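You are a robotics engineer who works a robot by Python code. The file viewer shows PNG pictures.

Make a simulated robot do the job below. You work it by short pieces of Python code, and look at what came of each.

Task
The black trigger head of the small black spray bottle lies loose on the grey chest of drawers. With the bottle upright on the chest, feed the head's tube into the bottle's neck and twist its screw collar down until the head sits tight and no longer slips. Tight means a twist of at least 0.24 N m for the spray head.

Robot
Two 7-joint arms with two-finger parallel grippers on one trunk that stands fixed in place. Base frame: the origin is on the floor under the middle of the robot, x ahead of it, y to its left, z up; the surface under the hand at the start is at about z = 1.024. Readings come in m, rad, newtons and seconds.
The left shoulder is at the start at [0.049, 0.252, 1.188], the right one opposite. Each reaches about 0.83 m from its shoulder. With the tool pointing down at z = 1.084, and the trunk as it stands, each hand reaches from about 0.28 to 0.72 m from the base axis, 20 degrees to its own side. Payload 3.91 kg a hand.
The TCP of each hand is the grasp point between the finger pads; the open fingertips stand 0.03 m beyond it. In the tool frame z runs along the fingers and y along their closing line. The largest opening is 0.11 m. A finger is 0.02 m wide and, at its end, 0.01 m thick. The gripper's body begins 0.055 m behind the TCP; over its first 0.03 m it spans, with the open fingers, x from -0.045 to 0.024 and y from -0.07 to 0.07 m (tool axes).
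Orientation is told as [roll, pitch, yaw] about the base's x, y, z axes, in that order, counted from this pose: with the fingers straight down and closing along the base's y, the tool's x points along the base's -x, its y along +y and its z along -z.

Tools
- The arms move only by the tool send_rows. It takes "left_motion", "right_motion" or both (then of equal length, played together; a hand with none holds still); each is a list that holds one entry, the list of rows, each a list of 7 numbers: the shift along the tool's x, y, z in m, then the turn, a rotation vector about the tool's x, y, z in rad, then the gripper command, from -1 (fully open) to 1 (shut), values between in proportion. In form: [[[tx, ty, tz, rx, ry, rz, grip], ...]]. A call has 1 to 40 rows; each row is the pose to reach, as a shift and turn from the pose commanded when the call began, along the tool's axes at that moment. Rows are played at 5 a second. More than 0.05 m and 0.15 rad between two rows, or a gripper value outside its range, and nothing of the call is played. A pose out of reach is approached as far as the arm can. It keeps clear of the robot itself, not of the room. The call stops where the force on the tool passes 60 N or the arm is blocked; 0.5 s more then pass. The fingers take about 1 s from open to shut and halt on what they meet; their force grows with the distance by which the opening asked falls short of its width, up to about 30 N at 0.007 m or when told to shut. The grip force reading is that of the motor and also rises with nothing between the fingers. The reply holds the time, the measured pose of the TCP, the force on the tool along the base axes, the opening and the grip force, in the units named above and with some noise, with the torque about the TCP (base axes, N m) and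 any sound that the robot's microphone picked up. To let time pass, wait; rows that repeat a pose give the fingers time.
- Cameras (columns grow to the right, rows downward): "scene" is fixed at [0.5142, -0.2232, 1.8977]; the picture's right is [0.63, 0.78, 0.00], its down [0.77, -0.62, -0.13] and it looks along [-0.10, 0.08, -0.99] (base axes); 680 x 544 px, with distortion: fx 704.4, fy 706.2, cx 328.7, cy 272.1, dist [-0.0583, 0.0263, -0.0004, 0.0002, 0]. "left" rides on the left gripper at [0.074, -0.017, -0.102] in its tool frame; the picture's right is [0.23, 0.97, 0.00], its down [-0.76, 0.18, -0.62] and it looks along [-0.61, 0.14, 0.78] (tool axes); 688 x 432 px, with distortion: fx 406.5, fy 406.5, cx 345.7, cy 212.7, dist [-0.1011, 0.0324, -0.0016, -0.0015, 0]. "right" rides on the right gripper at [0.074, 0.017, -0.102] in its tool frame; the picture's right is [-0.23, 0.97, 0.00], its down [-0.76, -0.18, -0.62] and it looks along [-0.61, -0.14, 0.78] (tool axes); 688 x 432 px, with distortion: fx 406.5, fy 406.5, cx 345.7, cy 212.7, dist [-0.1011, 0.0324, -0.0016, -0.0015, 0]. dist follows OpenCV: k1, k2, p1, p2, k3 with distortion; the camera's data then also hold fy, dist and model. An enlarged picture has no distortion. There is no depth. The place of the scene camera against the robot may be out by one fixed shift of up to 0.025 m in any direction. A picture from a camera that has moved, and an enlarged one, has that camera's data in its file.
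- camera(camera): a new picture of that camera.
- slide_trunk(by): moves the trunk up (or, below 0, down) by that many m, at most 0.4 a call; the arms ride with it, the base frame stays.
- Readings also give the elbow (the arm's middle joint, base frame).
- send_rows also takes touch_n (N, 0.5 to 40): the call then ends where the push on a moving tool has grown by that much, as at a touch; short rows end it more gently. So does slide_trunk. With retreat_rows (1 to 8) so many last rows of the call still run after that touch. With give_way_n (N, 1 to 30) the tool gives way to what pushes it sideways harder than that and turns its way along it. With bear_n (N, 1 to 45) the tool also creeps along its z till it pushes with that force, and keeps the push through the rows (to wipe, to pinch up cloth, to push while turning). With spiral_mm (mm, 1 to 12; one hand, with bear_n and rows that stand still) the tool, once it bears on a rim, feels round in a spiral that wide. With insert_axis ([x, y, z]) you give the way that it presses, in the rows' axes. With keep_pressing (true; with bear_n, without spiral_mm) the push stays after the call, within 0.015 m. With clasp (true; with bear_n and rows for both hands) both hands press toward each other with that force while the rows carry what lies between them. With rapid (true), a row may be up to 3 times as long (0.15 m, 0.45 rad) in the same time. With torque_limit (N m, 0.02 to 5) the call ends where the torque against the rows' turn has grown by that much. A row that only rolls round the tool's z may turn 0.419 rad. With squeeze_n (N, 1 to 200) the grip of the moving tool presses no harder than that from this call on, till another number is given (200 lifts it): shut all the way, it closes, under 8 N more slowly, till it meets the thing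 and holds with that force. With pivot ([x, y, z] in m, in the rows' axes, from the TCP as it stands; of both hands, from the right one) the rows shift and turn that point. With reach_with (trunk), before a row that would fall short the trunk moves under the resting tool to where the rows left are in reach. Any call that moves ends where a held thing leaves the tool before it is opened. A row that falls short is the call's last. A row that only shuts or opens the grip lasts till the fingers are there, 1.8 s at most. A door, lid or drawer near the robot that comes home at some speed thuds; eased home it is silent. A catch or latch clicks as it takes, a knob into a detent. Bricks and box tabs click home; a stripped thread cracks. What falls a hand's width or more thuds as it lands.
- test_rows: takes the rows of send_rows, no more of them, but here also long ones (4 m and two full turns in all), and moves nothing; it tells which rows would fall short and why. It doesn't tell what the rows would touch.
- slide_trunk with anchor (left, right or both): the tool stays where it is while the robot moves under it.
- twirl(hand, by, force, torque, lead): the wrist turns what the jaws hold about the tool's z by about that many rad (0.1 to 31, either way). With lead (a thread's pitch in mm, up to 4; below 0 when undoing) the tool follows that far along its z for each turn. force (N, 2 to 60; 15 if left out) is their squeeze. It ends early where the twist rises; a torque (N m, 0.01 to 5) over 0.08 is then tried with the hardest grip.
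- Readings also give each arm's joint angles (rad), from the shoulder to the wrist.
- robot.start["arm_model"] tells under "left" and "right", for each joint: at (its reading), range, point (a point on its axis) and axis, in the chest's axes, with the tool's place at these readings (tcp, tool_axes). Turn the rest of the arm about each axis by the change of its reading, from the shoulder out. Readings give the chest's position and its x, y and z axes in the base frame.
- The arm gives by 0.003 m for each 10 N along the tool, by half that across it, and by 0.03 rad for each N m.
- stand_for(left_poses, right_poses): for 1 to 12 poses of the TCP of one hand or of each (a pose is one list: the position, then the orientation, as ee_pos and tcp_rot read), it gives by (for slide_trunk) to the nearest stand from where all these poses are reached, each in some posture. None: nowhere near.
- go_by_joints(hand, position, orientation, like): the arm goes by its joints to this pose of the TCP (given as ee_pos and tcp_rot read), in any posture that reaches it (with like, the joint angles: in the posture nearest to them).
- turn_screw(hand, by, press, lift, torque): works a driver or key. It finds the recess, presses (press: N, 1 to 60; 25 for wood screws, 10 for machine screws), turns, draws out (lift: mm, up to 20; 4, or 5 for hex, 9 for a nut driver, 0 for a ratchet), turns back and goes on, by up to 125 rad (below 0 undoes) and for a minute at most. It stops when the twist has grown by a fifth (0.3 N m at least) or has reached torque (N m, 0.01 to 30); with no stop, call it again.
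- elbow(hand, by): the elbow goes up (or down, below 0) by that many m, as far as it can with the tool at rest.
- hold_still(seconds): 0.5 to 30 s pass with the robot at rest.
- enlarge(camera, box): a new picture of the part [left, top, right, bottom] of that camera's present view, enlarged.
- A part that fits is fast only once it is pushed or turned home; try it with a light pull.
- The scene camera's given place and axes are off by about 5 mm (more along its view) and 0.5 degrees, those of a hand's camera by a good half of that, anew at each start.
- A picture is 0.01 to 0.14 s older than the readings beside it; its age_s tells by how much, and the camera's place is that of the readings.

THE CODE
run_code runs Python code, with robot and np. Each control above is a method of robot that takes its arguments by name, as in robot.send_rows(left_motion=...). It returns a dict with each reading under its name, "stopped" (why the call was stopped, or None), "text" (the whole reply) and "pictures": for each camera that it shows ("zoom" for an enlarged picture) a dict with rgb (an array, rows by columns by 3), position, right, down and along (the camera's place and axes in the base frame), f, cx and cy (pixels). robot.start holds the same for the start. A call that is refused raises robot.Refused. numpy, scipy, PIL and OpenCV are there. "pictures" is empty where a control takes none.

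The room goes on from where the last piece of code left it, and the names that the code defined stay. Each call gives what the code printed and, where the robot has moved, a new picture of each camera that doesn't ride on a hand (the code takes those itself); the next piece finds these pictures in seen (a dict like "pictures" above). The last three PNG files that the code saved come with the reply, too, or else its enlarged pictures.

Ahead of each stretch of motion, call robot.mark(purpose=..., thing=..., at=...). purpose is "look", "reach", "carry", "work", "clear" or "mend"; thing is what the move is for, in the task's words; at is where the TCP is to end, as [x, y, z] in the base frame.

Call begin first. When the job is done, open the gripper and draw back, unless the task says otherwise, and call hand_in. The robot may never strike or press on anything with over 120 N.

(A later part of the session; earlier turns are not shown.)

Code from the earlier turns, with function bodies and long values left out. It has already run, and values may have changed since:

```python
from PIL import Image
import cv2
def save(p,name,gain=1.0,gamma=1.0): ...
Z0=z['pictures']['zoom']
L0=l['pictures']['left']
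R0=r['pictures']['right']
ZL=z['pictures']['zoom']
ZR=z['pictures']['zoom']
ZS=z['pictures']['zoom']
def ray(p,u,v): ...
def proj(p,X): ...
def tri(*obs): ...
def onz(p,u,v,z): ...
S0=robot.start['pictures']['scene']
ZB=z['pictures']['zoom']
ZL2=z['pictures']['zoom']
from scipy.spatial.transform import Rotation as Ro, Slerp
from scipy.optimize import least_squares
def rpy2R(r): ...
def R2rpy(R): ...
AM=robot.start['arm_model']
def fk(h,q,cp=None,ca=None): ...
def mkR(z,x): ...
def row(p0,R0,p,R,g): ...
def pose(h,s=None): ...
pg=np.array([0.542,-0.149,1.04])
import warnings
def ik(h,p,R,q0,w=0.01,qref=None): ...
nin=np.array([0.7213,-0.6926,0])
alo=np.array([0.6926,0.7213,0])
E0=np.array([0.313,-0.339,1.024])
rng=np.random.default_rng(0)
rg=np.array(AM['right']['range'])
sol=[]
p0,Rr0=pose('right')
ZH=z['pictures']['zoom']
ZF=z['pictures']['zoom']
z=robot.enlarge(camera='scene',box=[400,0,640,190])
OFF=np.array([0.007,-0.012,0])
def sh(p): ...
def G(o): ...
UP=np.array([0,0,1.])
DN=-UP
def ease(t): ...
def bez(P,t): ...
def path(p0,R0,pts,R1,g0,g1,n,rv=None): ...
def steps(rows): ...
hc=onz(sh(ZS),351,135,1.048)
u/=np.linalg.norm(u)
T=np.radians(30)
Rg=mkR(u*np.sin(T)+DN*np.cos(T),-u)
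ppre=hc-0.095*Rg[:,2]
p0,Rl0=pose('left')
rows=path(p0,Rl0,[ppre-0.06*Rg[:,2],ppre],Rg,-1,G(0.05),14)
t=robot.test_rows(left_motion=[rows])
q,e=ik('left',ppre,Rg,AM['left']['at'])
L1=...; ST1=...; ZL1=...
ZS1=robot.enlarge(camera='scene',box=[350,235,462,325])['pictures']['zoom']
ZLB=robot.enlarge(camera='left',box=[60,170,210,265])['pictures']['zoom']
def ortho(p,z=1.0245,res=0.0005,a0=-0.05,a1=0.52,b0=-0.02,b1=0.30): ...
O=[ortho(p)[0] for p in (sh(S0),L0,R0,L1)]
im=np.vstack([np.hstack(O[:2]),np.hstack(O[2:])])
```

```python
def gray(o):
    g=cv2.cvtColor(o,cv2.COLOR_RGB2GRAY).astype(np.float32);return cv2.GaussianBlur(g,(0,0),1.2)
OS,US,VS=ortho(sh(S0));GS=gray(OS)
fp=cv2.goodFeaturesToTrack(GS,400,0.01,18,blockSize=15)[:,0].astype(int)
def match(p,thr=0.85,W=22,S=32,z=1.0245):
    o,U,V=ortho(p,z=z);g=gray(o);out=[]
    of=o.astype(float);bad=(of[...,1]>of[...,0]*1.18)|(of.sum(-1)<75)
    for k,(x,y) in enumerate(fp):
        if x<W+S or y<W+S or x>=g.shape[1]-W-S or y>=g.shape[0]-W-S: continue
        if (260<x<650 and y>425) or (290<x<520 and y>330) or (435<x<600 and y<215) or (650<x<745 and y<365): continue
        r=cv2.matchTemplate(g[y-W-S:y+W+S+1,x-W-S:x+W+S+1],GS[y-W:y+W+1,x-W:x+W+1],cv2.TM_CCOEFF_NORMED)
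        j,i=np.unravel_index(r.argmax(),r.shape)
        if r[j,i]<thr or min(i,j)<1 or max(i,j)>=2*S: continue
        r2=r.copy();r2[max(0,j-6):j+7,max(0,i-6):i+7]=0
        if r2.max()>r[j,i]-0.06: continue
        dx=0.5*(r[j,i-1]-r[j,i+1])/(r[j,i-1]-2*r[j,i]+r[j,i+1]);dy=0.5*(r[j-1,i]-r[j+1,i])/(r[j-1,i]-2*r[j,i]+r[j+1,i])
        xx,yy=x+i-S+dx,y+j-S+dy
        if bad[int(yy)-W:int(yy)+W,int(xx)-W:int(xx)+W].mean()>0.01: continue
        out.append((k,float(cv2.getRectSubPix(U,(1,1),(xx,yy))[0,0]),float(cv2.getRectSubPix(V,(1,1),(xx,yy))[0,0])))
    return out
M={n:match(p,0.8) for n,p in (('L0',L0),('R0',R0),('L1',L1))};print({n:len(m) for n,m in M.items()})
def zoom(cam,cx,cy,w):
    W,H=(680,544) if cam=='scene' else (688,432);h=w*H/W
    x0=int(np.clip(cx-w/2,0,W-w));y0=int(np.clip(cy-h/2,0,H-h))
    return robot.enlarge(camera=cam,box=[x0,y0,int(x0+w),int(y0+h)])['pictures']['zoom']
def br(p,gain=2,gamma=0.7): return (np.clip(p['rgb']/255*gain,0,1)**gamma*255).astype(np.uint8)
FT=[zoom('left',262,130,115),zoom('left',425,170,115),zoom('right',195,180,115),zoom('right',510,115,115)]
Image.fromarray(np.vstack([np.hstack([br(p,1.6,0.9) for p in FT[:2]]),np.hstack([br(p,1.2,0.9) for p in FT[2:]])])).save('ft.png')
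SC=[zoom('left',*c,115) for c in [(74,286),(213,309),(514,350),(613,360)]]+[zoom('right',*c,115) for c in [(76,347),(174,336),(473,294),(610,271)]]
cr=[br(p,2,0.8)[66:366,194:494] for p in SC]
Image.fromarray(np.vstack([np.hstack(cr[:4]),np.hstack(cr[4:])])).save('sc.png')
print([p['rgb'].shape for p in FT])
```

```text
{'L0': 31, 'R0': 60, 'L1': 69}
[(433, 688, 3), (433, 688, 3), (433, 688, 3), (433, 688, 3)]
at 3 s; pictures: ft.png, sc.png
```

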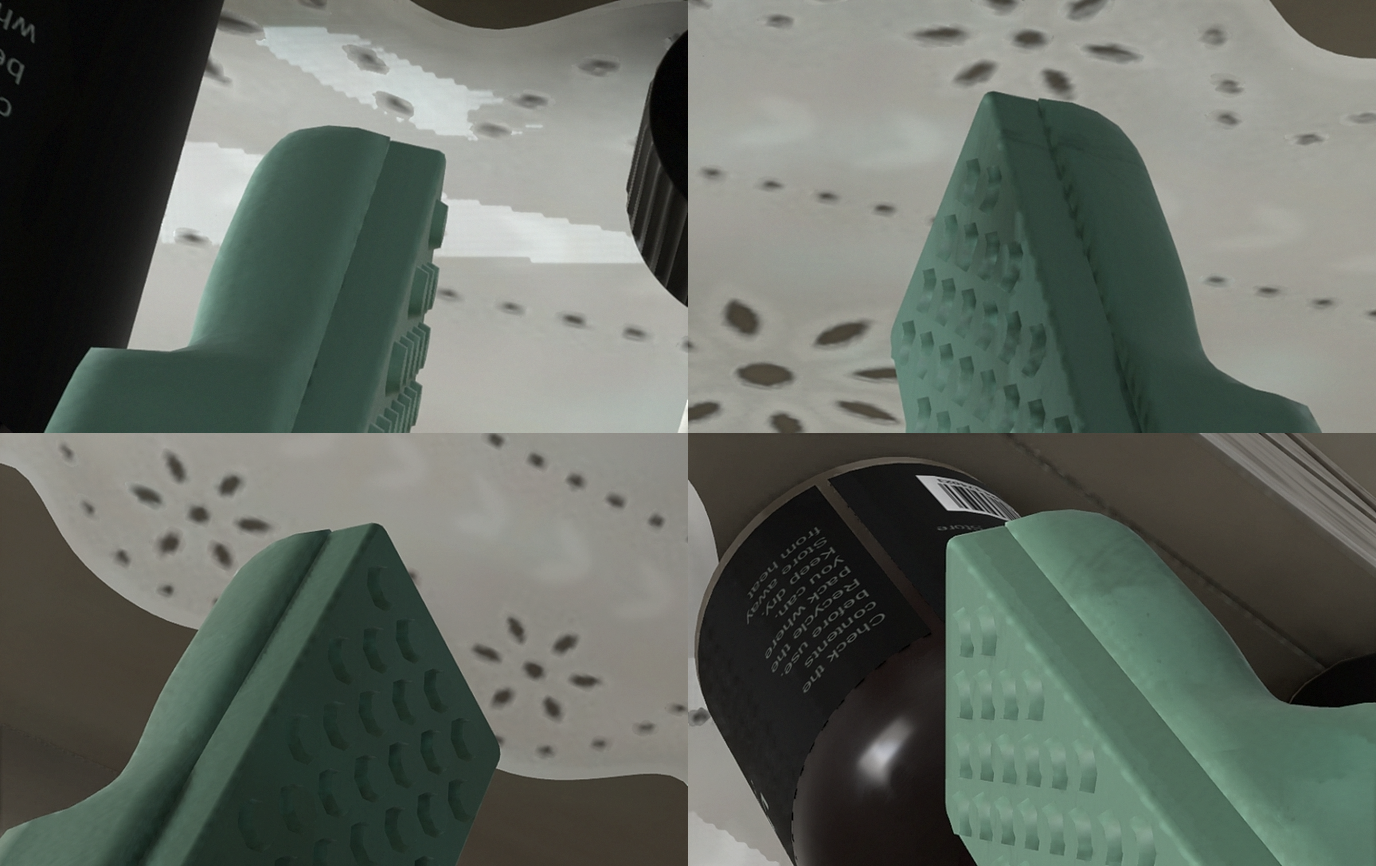

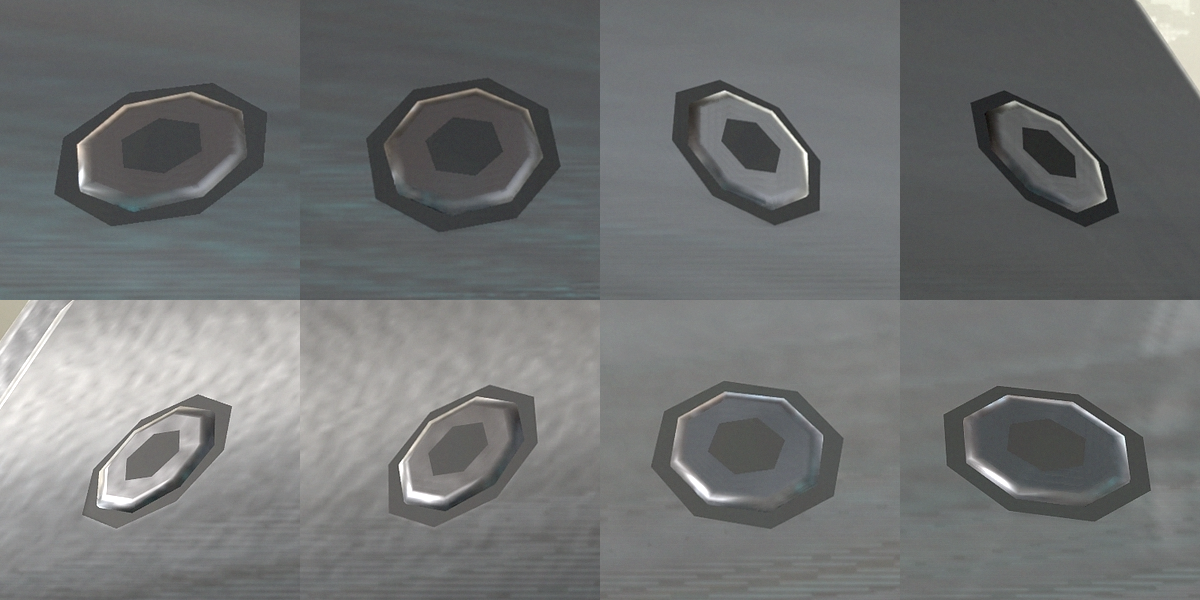

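```python
def cor(p,c):
    q=dict(p);A=np.stack([p['right'],p['down'],p['along']],1);B=A@Ro.from_rotvec(c[3:]).as_matrix()
    q['position']=p['position']+A@c[:3];q['right'],q['down'],q['along']=B.T;return q
def nrm(p,u_,v_):
    o,d=ray(p,u_,v_);A=np.stack([p['right'],p['down'],p['along']],1);c=np.linalg.solve(A,d);return c[:2]/c[2]
def pn(p,X):
    A=np.stack([p['right'],p['down'],p['along']],1);c=np.linalg.solve(A,(np.atleast_2d(X)-p['position']).T).T;return c[:,:2]/c[:,2:]
ST0=robot.start
# (cam,pic,u,v,state,hand,kind,sx,sy)
GO=[('left',FT[0],445,152,ST1,'left','t',1,-1),('left',FT[1],299,90,ST1,'left','t',1,1),('left',FT[1],202,335,ST1,'left','t',-1,1),
('right',FT[2],378,89,ST1,'right','t',1,-1),('right',FT[2],502,320,ST1,'right','t',-1,-1),('right',FT[3],258,105,ST1,'right','t',1,1),('right',FT[3],258,377,ST1,'right','t',-1,1),
('left',ZL,569,280,ST0,'left','t',1,-1),('left',ZL,569,402,ST0,'left','t',-1,-1),('left',L0,492,164,ST0,'left','t',1,1),('left',L0,471,200,ST0,'left','t',-1,1),
('scene',ZS1,178,351,ST1,'left','t',-1,-1),('scene',ZS1,450,376,ST1,'left','t',-1,1)]
for i,(uv,k,s) in enumerate([((162,146),'b',-1),((164,146),'a',-1),((151,146),'a',1),((149,153),'b',1),((153,155),'b',-1),((158,148),'a',-1),((147,146),'a',1),((147,145),'b',1)]):
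    h='left' if i<4 else 'right';GO.append((h,SC[i],uv[0]+194,uv[1]+66,ST1,h,k,1,s))
for uv,k,s in [((110,85),'b',-1),((232,95),'a',-1),((527,120),'a',1),((650,130),'b',1)]: GO.append(('scene',ZS1,*uv,ST1,'left',k,-1,s))
for uv,k,s in [((439,315),'b',1),((402,348),'a',1),((279,452),'a',-1)]: GO.append(('scene',ZH,*uv,ST0,'right',k,-1,s))
NS=np.array([nrm(S0,US[y,x],VS[y,x]) for x,y in fp])
PL=[(c,p,np.array([m[0] for m in M[n]]),np.array([nrm(p,m[1],m[2]) for m in M[n]])) for c,p,n in(('left',L0,'L0'),('right',R0,'R0'),('left',L1,'L1'))]
def resid(x,show=False):
    C={'scene':x[:6],'left':x[6:12],'right':x[12:18]};zt,w,e,ft,sx,sa,sb,sz,xo=x[18:27];r=[]
    s=cor(S0,C['scene']);D=NS[:,:1]*s['right']+NS[:,1:]*s['down']+s['along'];X=s['position']+D*((zt-s['position'][2])/D[:,2:])
    for j,(c,p,idx,n) in enumerate(PL):
        d=(pn(cor(cor(p,C[c]),x[27+6*j:33+6*j]),X[idx])-n)*406/0.6;r.append(d.ravel());r.append(x[27+6*j:33+6*j]/np.r_[[.0002]*3,[.0007]*3])
        if show: print(c,len(d),np.median(np.abs(d))*0.6)
    for (c,p,a,b,S,h,k,s1,s2),n in zip(GO,GN):
        t=np.array([s1*w,s2*(S[h+'_opening']/2+e),ft]) if k=='t' else np.array([s1*sx+xo,s2*(sa if k=='a' else sb),sz])
        P,R=pose(h,S);Xw=P+R@t;dist=np.linalg.norm(Xw-p['position']);d=(pn(cor(p,C[c]),Xw)[0]-n)*dist/0.0003;r.append(d)
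        if show: print(c,h,k,s1,s2,(d*0.3).round(2))
    r.append(x[:18]/np.r_[[.015]*3,[.009]*3,[.003]*3,[.005]*3,[.003]*3,[.005]*3]);r.append([(zt-1.0245)/.002,(ft-.03)/.001,e/.001,xo/0.0005])
    return np.concatenate(r)
def solve():
    global GN,CAL,XS
    GN=[nrm(g[1],g[2],g[3]) for g in GO]
    x0=np.r_[np.zeros(18),1.0245,.009,.0005,.03,.024,.025,.045,-.06,0,np.zeros(6*len(PL))]
    XS=least_squares(resid,x0,loss='soft_l1',x_scale=0.001).x
    CAL={'scene':XS[:6],'left':XS[6:12],'right':XS[12:18]};print(CAL,XS[18:27])
solve();resid(XS,True)
cS=lambda p:cor(p,CAL['scene']);cL=lambda p:cor(p,CAL['left']);cR=lambda p:cor(p,CAL['right'])
print('noz',tri((cL(ZL2),379,187),(cS(ZS),366,107),(cL(ZL1),378,222)))
print('trig',tri((cL(ZL2),236,255),(cS(ZS),324,264),(cL(ZL1),319,322)),tri((cL(ZL2),287,303),(cS(ZS),388,269),(cL(ZL1),375,333)))
print('tip',tri((cL(ZL),213,403),(cR(ZR),241,379),(cS(Z0),431,480),(cL(L1),312.5,190)))
print('neck',tri((cL(ZLB),341,296),(cS(ZB),330,249)))
```

```text
{'scene': array([-0.006 ,  0.008 , -0.0174, -0.0029,  0.0033,  0.0084]), 'left': array([ 0.0008, -0.0022, -0.0009,  0.0003, -0.0012, -0.0002]), 'right': array([-0.0004,  0.0029, -0.0026, -0.0011, -0.0012,  0.0009])} [ 1.0238  0.0096  0.0008  0.0298  0.0233  0.0253  0.046  -0.0645 -0.0001]
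left 31 0.11958037440546944
right 60 0.07846594111638407
left 69 0.18655662343615834
left left t 1 -1 [ 0.28 -0.35]
left left t 1 1 [ 0.04 -0.48]
left left t -1 1 [ 0.18 -0.56]
right right t 1 -1 [ 0.29 -0.  ]
right right t -1 -1 [ 0.09 -0.25]
right right t 1 1 [ 0.07 -0.1 ]
right right t -1 1 [0.1  0.02]
left left t 1 -1 [-0.29  0.45]
left left t -1 -1 [-0.2   0.27]
left left t 1 1 [-0.37  0.01]
left left t -1 1 [-0.05  1.19]
scene left t -1 -1 [-0.14  0.02]
scene left t -1 1 [-0.06 -0.48]
left left b 1 -1 [0.24 0.03]
left left a 1 -1 [ 0.09 -0.01]
left left a 1 1 [ 0.05 -0.11]
left left b 1 1 [-0.05 -0.18]
right right b 1 -1 [-0.08  0.13]
right right a 1 -1 [-0.14  0.14]
right right a 1 1 [-0.01  0.04]
right right b 1 1 [0.   0.02]
scene left b -1 -1 [0.09 0.15]
scene left a -1 -1 [-0.04  0.12]
scene left a -1 1 [ 0.25 -0.03]
scene left b -1 1 [-0.   -0.06]
scene right b -1 1 [ 3.62 -0.15]
scene right a -1 1 [-0.56  1.98]
scene right a -1 -1 [-0.48 -0.2 ]
noz (array([ 0.5268, -0.1297,  1.0617]), array([0.0004, 0.0003, 0.0001]))
trig (array([ 0.5416, -0.1515,  1.0672]), array([0.0005, 0.0003, 0.0003])) (array([ 0.5487, -0.144 ,  1.0672]), array([0.0008, 0.0003, 0.0006]))
tip (array([ 0.6268, -0.2294,  1.0438]), array([0.0009, 0.0005, 0.0004, 0.0006]))
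neck (array([ 0.4915, -0.2188,  1.1319]), array([0.0001, 0.0001]))
at 3 s; pictures: none, as the robot has not moved
```

```python
from scipy.spatial import ConvexHull
def circ(c,a,r,n=90):
    R=mkR(a,[0.3,0.5,0.8]);t=np.linspace(0,2*np.pi,n,endpoint=False);return c+r*(np.cos(t)[:,None]*R[:,0]+np.sin(t)[:,None]*R[:,1])
def hulld(P,pts):
    E=ConvexHull(P).equations;return (np.array(pts,float)@E[:,:2].T+E[:,2]).max(1)
SIL=[(cS(ZS),[(236,425),(241,350),(421,365),(415,440),(270,444),(380,455),(260,332),(405,346)]),
(cL(ZL1),[(271,272),(279,303),(300,329),(335,340),(365,336),(403,297),(419,250),(281,225),(300,195),(322,183)]),
(cL(ZL2),[(146,258),(158,303),(195,344),(235,364),(270,369),(310,354),(350,322),(362,292),(165,222),(205,189),(240,175)])]
TUB=[(cS(ZS),[(323,452),(314,540)]),(cS(Z0),[(451,240),(446,300)]),(cL(ZL1),[(315,340),(302,385)]),(cL(ZL2),[(184,334),(120,381)])]
def ax(x): return np.array([np.cos(x[3])*np.cos(x[4]),np.sin(x[3])*np.cos(x[4]),np.sin(x[4])])
def f(x):
    a=ax(x);r=[]
    for p,pts in SIL:
        P=proj(p,np.vstack([circ(x[:3],a,x[5]),circ(x[:3]-a*x[6],a,x[5])]));r+=list(hulld(P,pts)*np.linalg.norm(x[:3]-p['position'])/p['f']*1000)
    for p,pts in TUB:
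        for uv in pts:
            o,d=ray(p,*uv);n=np.cross(d,a);r.append((x[:3]-o)@n/np.linalg.norm(n)*1000)
    return r
s=least_squares(f,[0.564,-0.168,1.039,-0.78,0.05,0.0145,0.017],x_scale=[.001]*3+[.02]*2+[.001]*2);print(s.x,np.round(s.fun,2))
CB=s.x[:3];AX=ax(s.x)
def ontube(p,uv):
    o,d=ray(p,*uv);n=np.cross(AX,UP);X=o+d*((CB-o)@n)/(d@n);return X
for uv in [(329,287),(305,311),(283,334),(262,357),(241,379)]: print(ontube(cR(ZR),uv))
print('shroud front/back corners',tri((cL(ZL1),365,58),(cL(ZL2),440,80)),tri((cL(ZL1),431,73),(cL(ZL2),490,140)))
def draw(p,polys,gain=2.5):
    im=br(p,gain,0.6).copy()
    for P in polys: cv2.polylines(im,[np.round(proj(p,P)*16).astype(np.int32)],True,(255,0,0),1,cv2.LINE_AA,4)
    return im
side=np.cross(UP,AX);side/=np.linalg.norm(side);nz=np.cross(AX,side)
def hp(a,s_,n): return CB+AX*a+side*s_+nz*n
polys=[circ(CB,AX,s.x[5]),circ(CB-AX*s.x[6],AX,s.x[5]),np.array([CB-0.056*AX,CB+0.088*AX])]+[np.array([hp(a,s_,n) for a,s_ in[(-.056,-.009),(-.056,.009),(-.038,.009),(-.038,-.009)]]) for n in(-0.012,0.017)]
ims=[draw(cL(ZL1),polys),draw(cL(ZL2),polys),draw(cR(ZR),polys,1.4),cv2.resize(draw(cS(ZS),polys),(688,433))]
Image.fromarray(np.vstack([np.hstack(ims[:2]),np.hstack(ims[2:])])).save('o.png')
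```

```text
[ 0.5654 -0.1682  1.0393 -0.7815  0.0013  0.0146  0.0171] [-0.31 -0.07  0.28  0.29  0.13  0.24  0.31  0.24 -0.22 -0.55  0.04 -0.31 -0.45  0.22  0.06 -0.12 -0.48 -0.24 -0.17  0.54  0.49 -0.32 -0.8   0.44  0.05 -0.38
  0.57  0.74  0.11  0.16 -0.11  0.21  0.2  -0.43  0.01  0.27 -0.02]
[ 0.5827 -0.1854  1.0393]
[ 0.594  -0.1965  1.0399]
[ 0.6048 -0.2073  1.0411]
[ 0.6157 -0.218   1.0429]
[ 0.6267 -0.229   1.0441]
shroud front/back corners (array([ 0.5189, -0.131 ,  1.0319]), array([0.0002, 0.0002])) (array([ 0.5288, -0.1238,  1.0297]), array([0.0001, 0.0001]))
at 3 s; pictures: o.png
```

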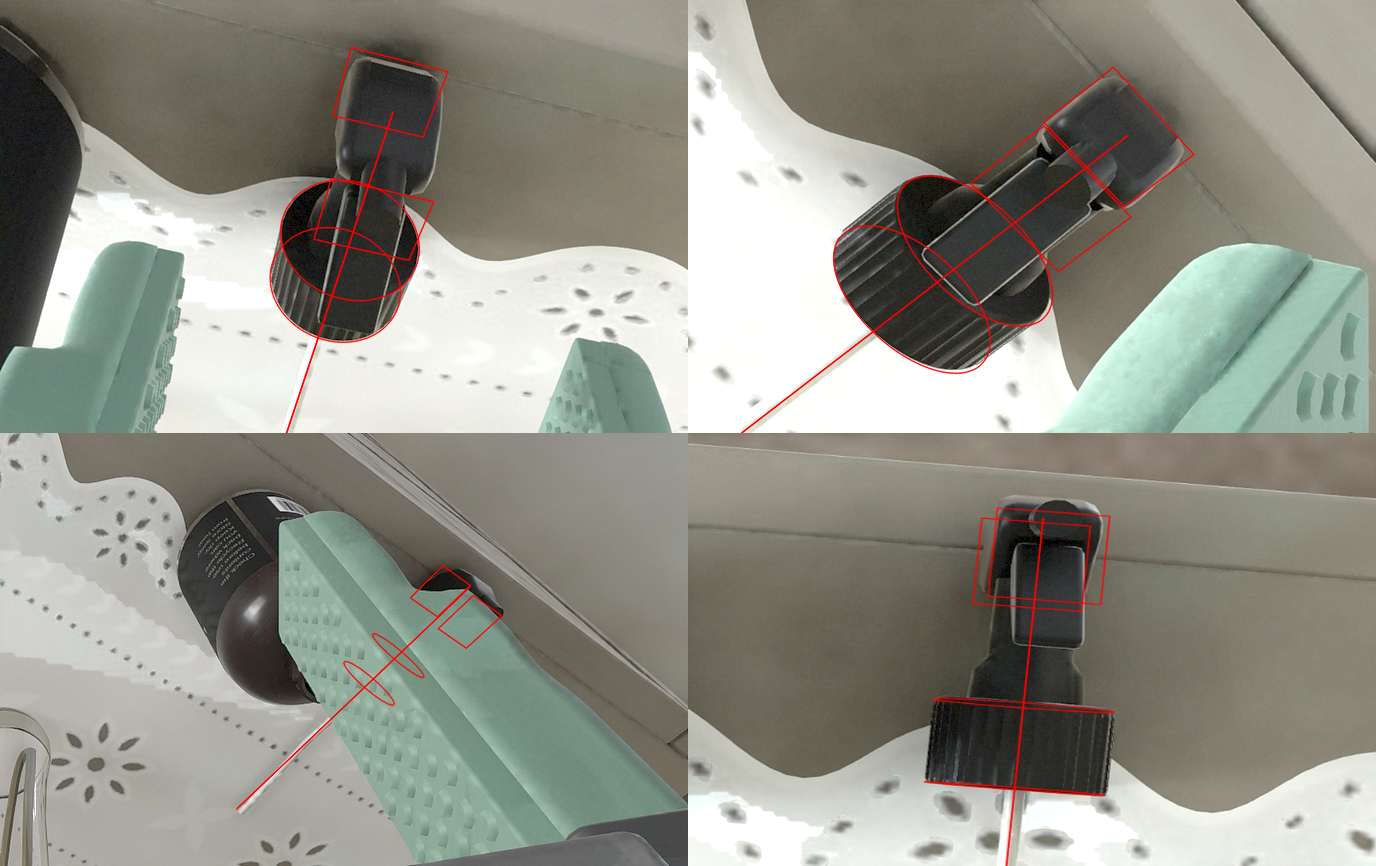

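```python
NECK=np.array([0.4915,-0.2188,1.1319]);CR_,CH_=0.0145,0.0171
u=np.array([AX[0],AX[1],0]);u/=np.linalg.norm(u)
Rg=mkR(u*np.sin(T)+DN*np.cos(T),-u)
pg=hp(-0.0445,0.0002,-0.0058)-0.03*Rg[:,2];print(pg)
p0,Rl0=pose('left')
rows=path(p0,Rl0,[pg-0.035*Rg[:,2],pg],Rg,G(0.05),G(0.036),8)
robot.mark(purpose='reach',thing='black trigger head',at=list(map(float,pg)))
st=robot.send_rows(left_motion=[rows])
def show(h,s=None):
    s=st if s is None else s
    print(h,'stopped:',s['stopped'],'t',s['clock'],{k[len(h)+1:]:v for k,v in s.items() if k.startswith(h)})
show('left');ST2=st
L2=robot.camera(camera='left')['pictures']['left'];save(L2,'l.png',2,0.6)
ZS2=zoom('scene',396,325,112);save(ZS2,'z1.png',3,0.6)
```

```text
[ 0.5233 -0.1261  1.0594]
left stopped: None t 5.1 {'ee_pos': [0.521, -0.1244, 1.0599], 'tcp_rot': [0.001, -0.528, -0.784], 'ft_force': [-0.1, 0.6, 0.3], 'ft_torque': [0.01, 0.0, -0.02], 'opening': 0.0361, 'finger_force': 0.1, 'joint angles': [2.112, 0.054, -1.672, 1.491, -1.735, 1.082, -2.407], 'elbow': [0.3761, 0.2392, 1.2399], "joints allow a turn about the tool's z of": [0.524, -5.934]}
at 5 s; pictures: scene, l.png, z1.png
```

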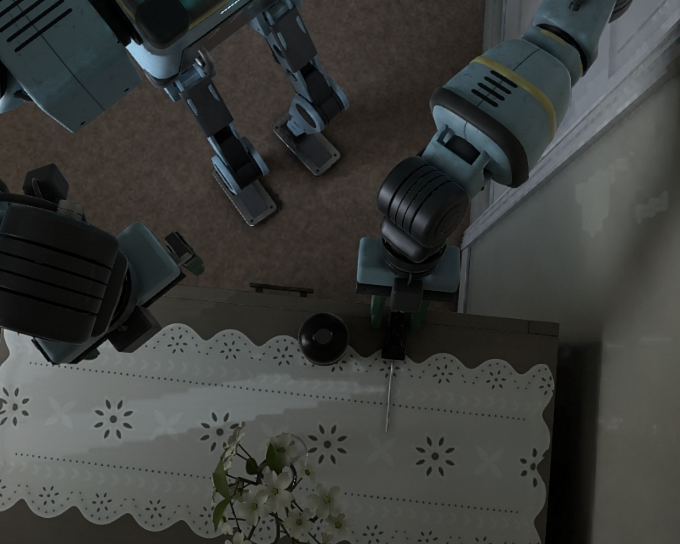

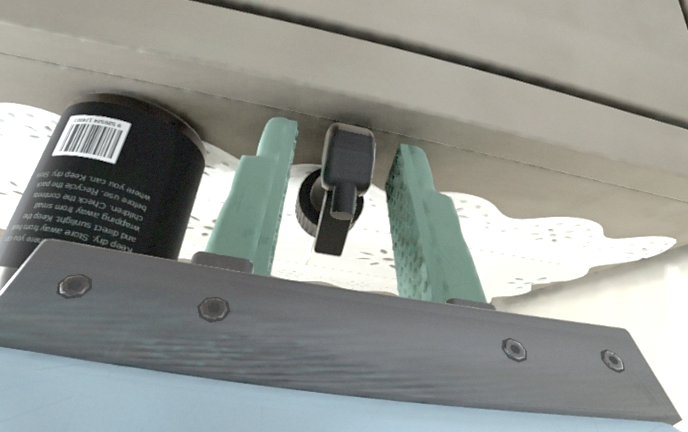

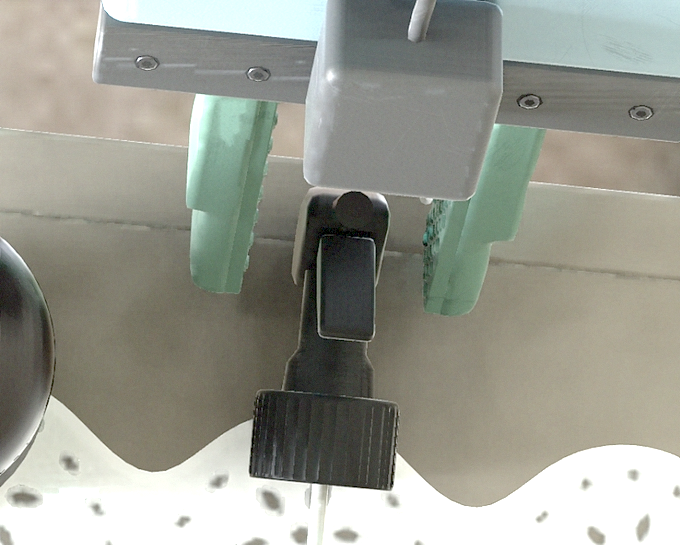

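```python
ZL2b=zoom('left',342,190,230)
p0,Rl0=pose('left')
d=list(map(float,Rl0.T@(0.002*u+0.0004*side)))
st=robot.send_rows(left_motion=[[d+[0,0,0,G(0.028)],d+[0,0,0,1]]],squeeze_n=25)
show('left');ST3=st
ZL3=zoom('left',342,190,230)
Image.fromarray(np.hstack([br(ZL2b,2.5,.6),br(ZL3,2.5,.6)])).save('l.png')
ZS3=zoom('scene',396,335,112);save(ZS3,'z1.png',3,0.6)
ZR3=robot.enlarge(camera='right',box=[430,60,610,240])['pictures']['zoom'];save(ZR3,'zr.png',1.4,0.6)
```

```text
left stopped: None t 6.3 {'ee_pos': [0.5238, -0.1282, 1.0604], 'tcp_rot': [0.0, -0.525, -0.786], 'ft_force': [-0.6, 0.4, 0.0], 'ft_torque': [0.0, 0.01, 0.0], 'opening': 0.0161, 'finger_force': 23.8, 'joint angles': [2.11, 0.049, -1.67, 1.477, -1.733, 1.082, -2.416], 'elbow': [0.3768, 0.241, 1.2423], "joints allow a turn about the tool's z of": [0.524, -5.934]}
at 6 s; pictures: scene, l.png, z1.png, zr.png
```

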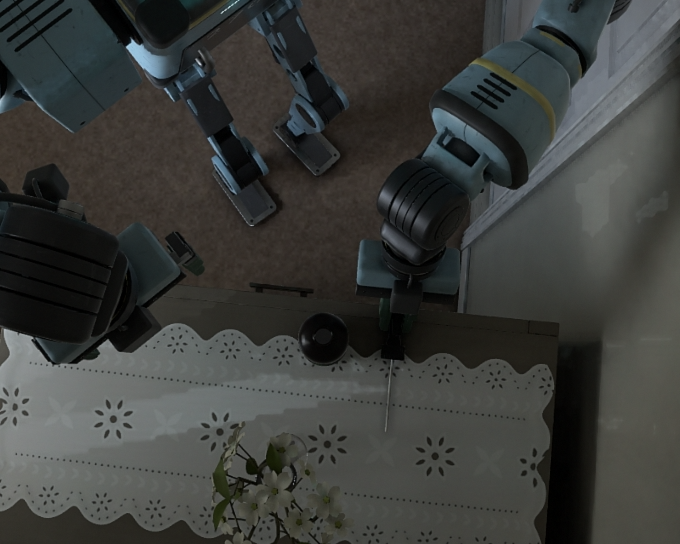

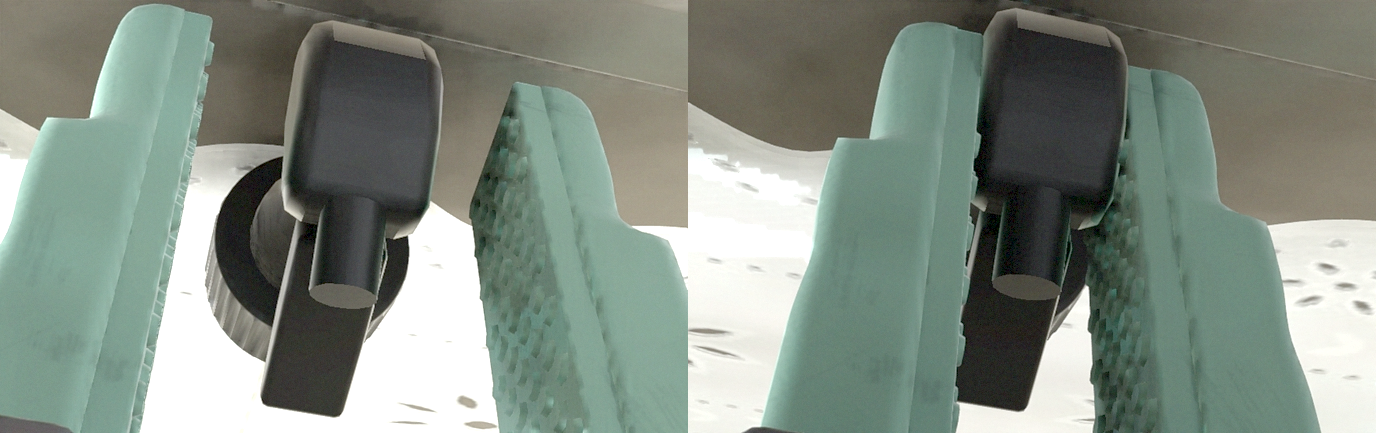

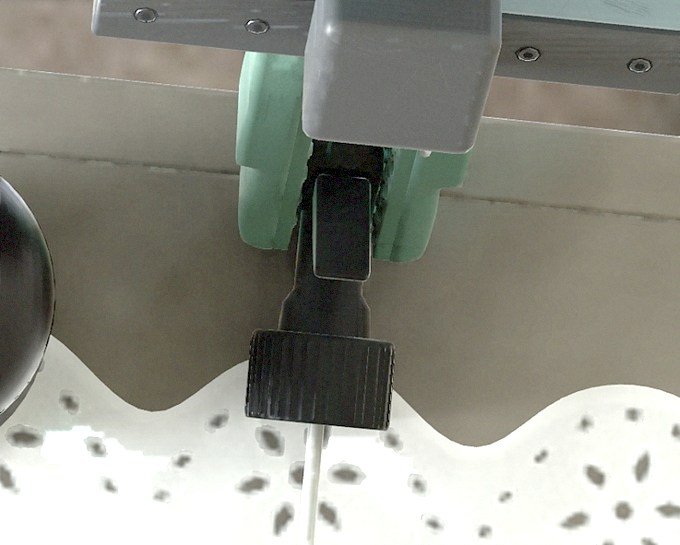

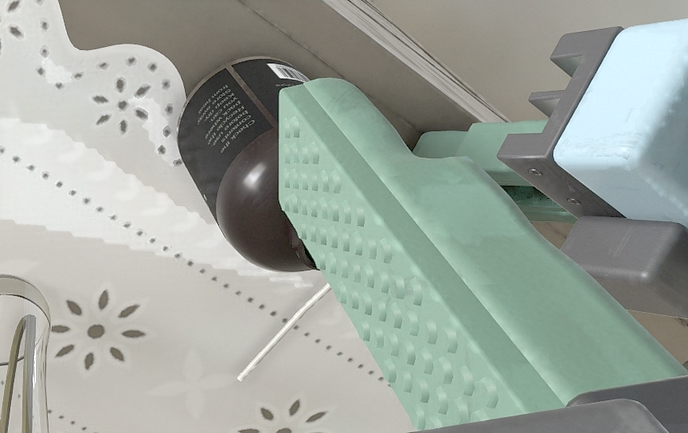

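```python
p0,Rl0=pose('left')
HP=Rl0.T@(CB-0.0004*side-p0); HR=Rl0.T@mkR(AX,nz)   # head frame in tool: z tube, x nozzle
TIP=np.array([0.0045,0,0.087])
def tool_for(cb,noz,axis=DN):
    R=mkR(axis,noz)@HR.T;return np.array(cb)-R@HP,R
p1,R1=tool_for(NECK+UP*(0.087+0.014)+0.003*u,-u)
rv=Ro.from_matrix(Rl0.T@R1).as_rotvec()
if rv[2]>0: rv=rv*(1-2*np.pi/np.linalg.norm(rv))
def trap(t,a=0.2):
    t=float(np.clip(t,0,1));v=1/(1-a)
    return v*t*t/(2*a) if t<a else (1-v*(1-t)**2/(2*a) if t>1-a else v*(t-a/2))
n=31;rows=[];q=np.array(st['left_joint angles'])
for i in range(1,n+1):
    p=bez([p0,p0+UP*0.2-0.01*u,np.r_[p0[:2],p1[2]+0.02],p1],trap(i/n,0.12))
    r=rv*trap((i-3)/26,0.17);rows.append(list(map(float,np.r_[Rl0.T@(p-p0),r,1])))
    R=Rl0@Ro.from_rotvec(r).as_matrix();q,e=ik('left',p,R,q)
    if i%3==1: print(i,p,p+R@(HP+HR@TIP),q.round(2),round(e,4),fk('left',q)[2][3]@alo)
print(steps(rows),p1,HP)
rr=[[0,0,0,0,0,0,-1+(G(0.05)+1)*ease(min(1,i/10))] for i in range(1,n+1)]
t=robot.test_rows(left_motion=[rows],right_motion=[rr]);print(t['text'])
```

```text
1 [ 0.5237 -0.1281  1.0633] [ 0.6267 -0.2296  1.0469] [ 2.11  0.04 -1.67  1.47 -1.72  1.09 -2.43] 0.0 0.4326631097478305
4 [ 0.5224 -0.1268  1.1047] [ 0.6264 -0.2273  1.0882] [ 2.17  0.05 -1.61  1.45 -1.66  1.14 -2.45] 0.0 0.4309192055442082
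7 [ 0.5209 -0.1261  1.158 ] [ 0.6389 -0.2093  1.1392] [ 2.22  0.06 -1.52  1.4  -1.55  1.19 -2.3 ] 0.0 0.4309952121617849
10 [ 0.5195 -0.1272  1.2015] [ 0.6526 -0.1768  1.1698] [ 2.23  0.08 -1.44  1.36 -1.46  1.19 -1.96] 0.0 0.4356121613661726
13 [ 0.5177 -0.1305  1.2359] [ 0.6519 -0.1477  1.1821] [ 2.25  0.11 -1.4   1.37 -1.42  1.13 -1.56] 0.0 0.44096795734642247
16 [ 0.515  -0.1364  1.2617] [ 0.6358 -0.1287  1.1808] [ 2.27  0.14 -1.39  1.41 -1.44  1.04 -1.1 ] 0.0 0.4454024247381124
19 [ 0.5108 -0.1456  1.2797] [ 0.6063 -0.125   1.1717] [ 2.3   0.15 -1.4   1.47 -1.54  0.94 -0.56] 0.0 0.44574183202406903
22 [ 0.5047 -0.1583  1.2904] [ 0.5676 -0.1394  1.1605] [ 2.33  0.13 -1.43  1.52 -1.7   0.9   0.04] 0.0 0.4389252136841287
25 [ 0.496  -0.175   1.2945] [ 0.5256 -0.1719  1.152 ] [ 2.35  0.08 -1.43  1.55 -1.88  0.96  0.64] 0.0 0.42334373606020925
28 [ 0.4846 -0.1957  1.2928] [ 0.4972 -0.2068  1.1481] [ 2.36 -0.   -1.42  1.53 -1.97  1.04  0.97] 0.0 0.4030080412674827
31 [ 0.479  -0.2056  1.2905] [ 0.4904 -0.2177  1.1459] [ 2.37 -0.03 -1.42  1.52 -1.98  1.04  1.01] 0.0 0.39507405359071496
(np.float64(0.018899828198373297), np.float64(0.1455788996102785)) [ 0.479  -0.2056  1.2905] [-0.0393  0.0008  0.0472]
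every row is in reach
at 6 s; pictures: scene
```

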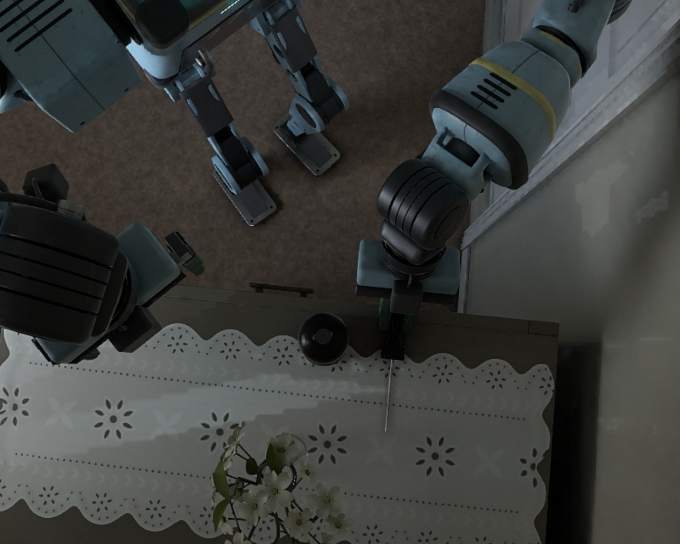

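```python
robot.mark(purpose='carry',thing='black trigger head',at=list(map(float,p1)))
st=robot.send_rows(left_motion=[rows],right_motion=[rr]);show('left');ST4=st
L4=robot.camera(camera='left')['pictures']['left'];R4=robot.camera(camera='right')['pictures']['right']
ZL4=zoom('left',342,190,230);ZR4=zoom('right',515,185,180)
def headpolys():
    P,R=pose('left');c=P+R@HP;H=R@HR
    return [circ(c,H[:,2],CR_),circ(c-H[:,2]*CH_,H[:,2],CR_),circ(c+H@TIP,H[:,2],0.0015),circ(NECK,UP,0.0108)]
Image.fromarray(np.vstack([np.hstack([br(L4,1.5),br(R4,1.3)]),np.hstack([br(ZL4,2.5,.6),draw(cR(ZR4),headpolys(),1.4)])])).save('o.png')
ZS4=zoom('scene',322,325,112);Image.fromarray(draw(cS(ZS4),headpolys(),3)).save('z1.png')
```

```text
left stopped: None t 12.8 {'ee_pos': [0.4789, -0.2058, 1.2906], 'tcp_rot': [-0.008, 1.051, 2.352], 'ft_force': [0.1, 0.3, 0.2], 'ft_torque': [0.01, 0.01, 0.01], 'opening': 0.0161, 'finger_force': 23.8, 'joint angles': [2.407, -0.019, -1.47, 1.532, -1.958, 1.002, 1.04], 'elbow': [0.3432, 0.2135, 1.3422], "joints allow a turn about the tool's z of": [4.014, -2.269]}
at 13 s; pictures: scene, o.png, z1.png
```

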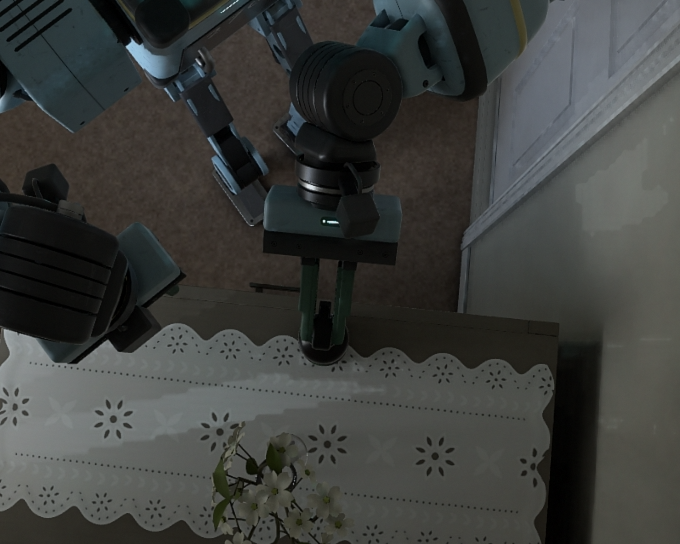

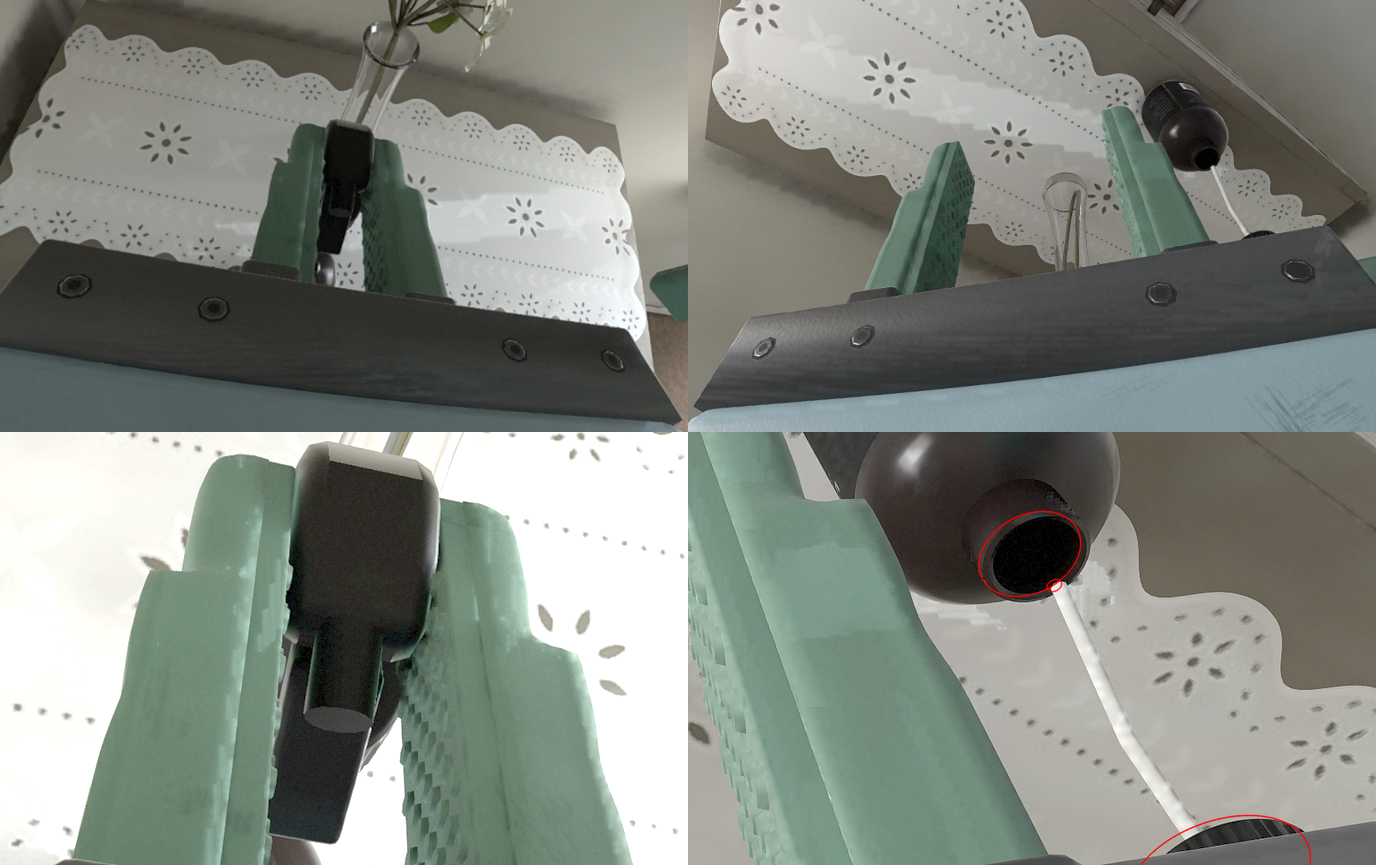

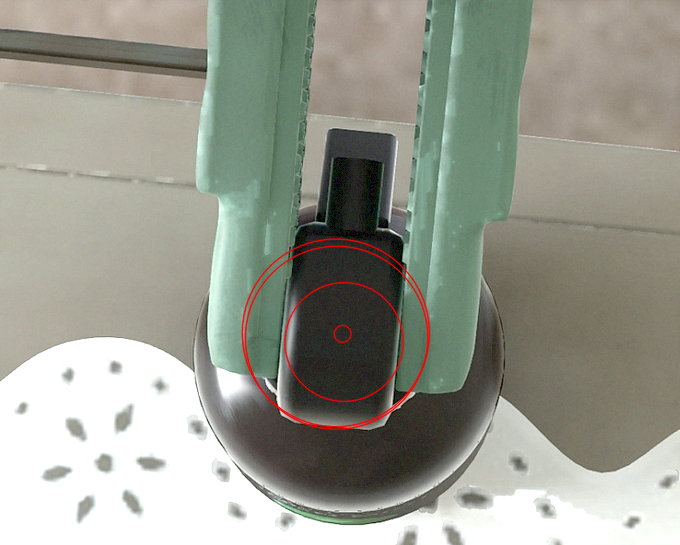

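```python
ZLF=zoom('left',440,40,200)
m=match(L4,0.8);print(len(m));PL.append(('left',L4,np.array([k[0] for k in m]),np.array([nrm(L4,k[1],k[2]) for k in m])))
solve()
print('neck',tri((cL(ZLB),341,296),(cS(ZB),330,249),(cR(ZR4),348,124)))
print('nozzle in tool rays',[ (pose('left',s_)[1].T@ray(cL(p),*uv)[1]) for p,uv,s_ in ((ZL3,(338,288),ST3),(ZL4,(338,286),ST4))])
p0,Rl0=pose('left')
p1,R1=tool_for(NECK+UP*0.005,-u)
rows=path(p0,Rl0,[p0+DN*0.04,p1],R1,1,1,11)
robot.mark(purpose='carry',thing="head's tube into the bottle's neck",at=list(map(float,p1)))
st=robot.send_rows(left_motion=[rows],touch_n=3);show('left');ST5=st
ZR5=zoom('right',520,165,115);ZS5=zoom('scene',322,330,112);ZL5=zoom('left',342,200,250)
Image.fromarray(np.vstack([np.hstack([br(ZR5,2.5,.6),draw(cR(ZR5),headpolys(),2.5)]),np.hstack([br(ZL5,2.5,.6),draw(cL(ZL5),headpolys(),2.5)])])).save('o.png')
Image.fromarray(np.hstack([br(ZS5,3,.6),draw(cS(ZS5),headpolys(),3)])).save('z1.png');save(ZLF,'zf.png',1.4,0.8)
```

```text
49
{'scene': array([-0.0061,  0.0073, -0.0181, -0.0035,  0.0035,  0.0063]), 'left': array([ 0.0006, -0.0017, -0.0014,  0.0004,  0.001 , -0.0006]), 'right': array([-0.0005,  0.0034, -0.0031, -0.0015, -0.0001, -0.0004])} [ 1.0243  0.0096  0.0008  0.0291  0.0233  0.0253  0.0459 -0.0652 -0.0001]
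neck (array([ 0.4915, -0.2179,  1.1329]), array([0.0005, 0.0006, 0.0007]))
nozzle in tool rays [array([-0.611 ,  0.1283,  0.7812]), array([-0.6086,  0.13  ,  0.7828])]
left stopped: None t 17.4 {'ee_pos': [0.4762, -0.2008, 1.1957], 'tcp_rot': [-0.008, 1.041, 2.351], 'ft_force': [-0.4, 0.0, -0.8], 'ft_torque': [0.05, -0.01, -0.01], 'opening': 0.0161, 'finger_force': 23.4, 'joint angles': [2.274, 0.002, -1.588, 1.688, -2.197, 0.969, 1.234], 'elbow': [0.3613, 0.2247, 1.2995], "joints allow a turn about the tool's z of": [2.269, -2.443]}
at 17 s; pictures: scene, o.png, z1.png, zf.png
```

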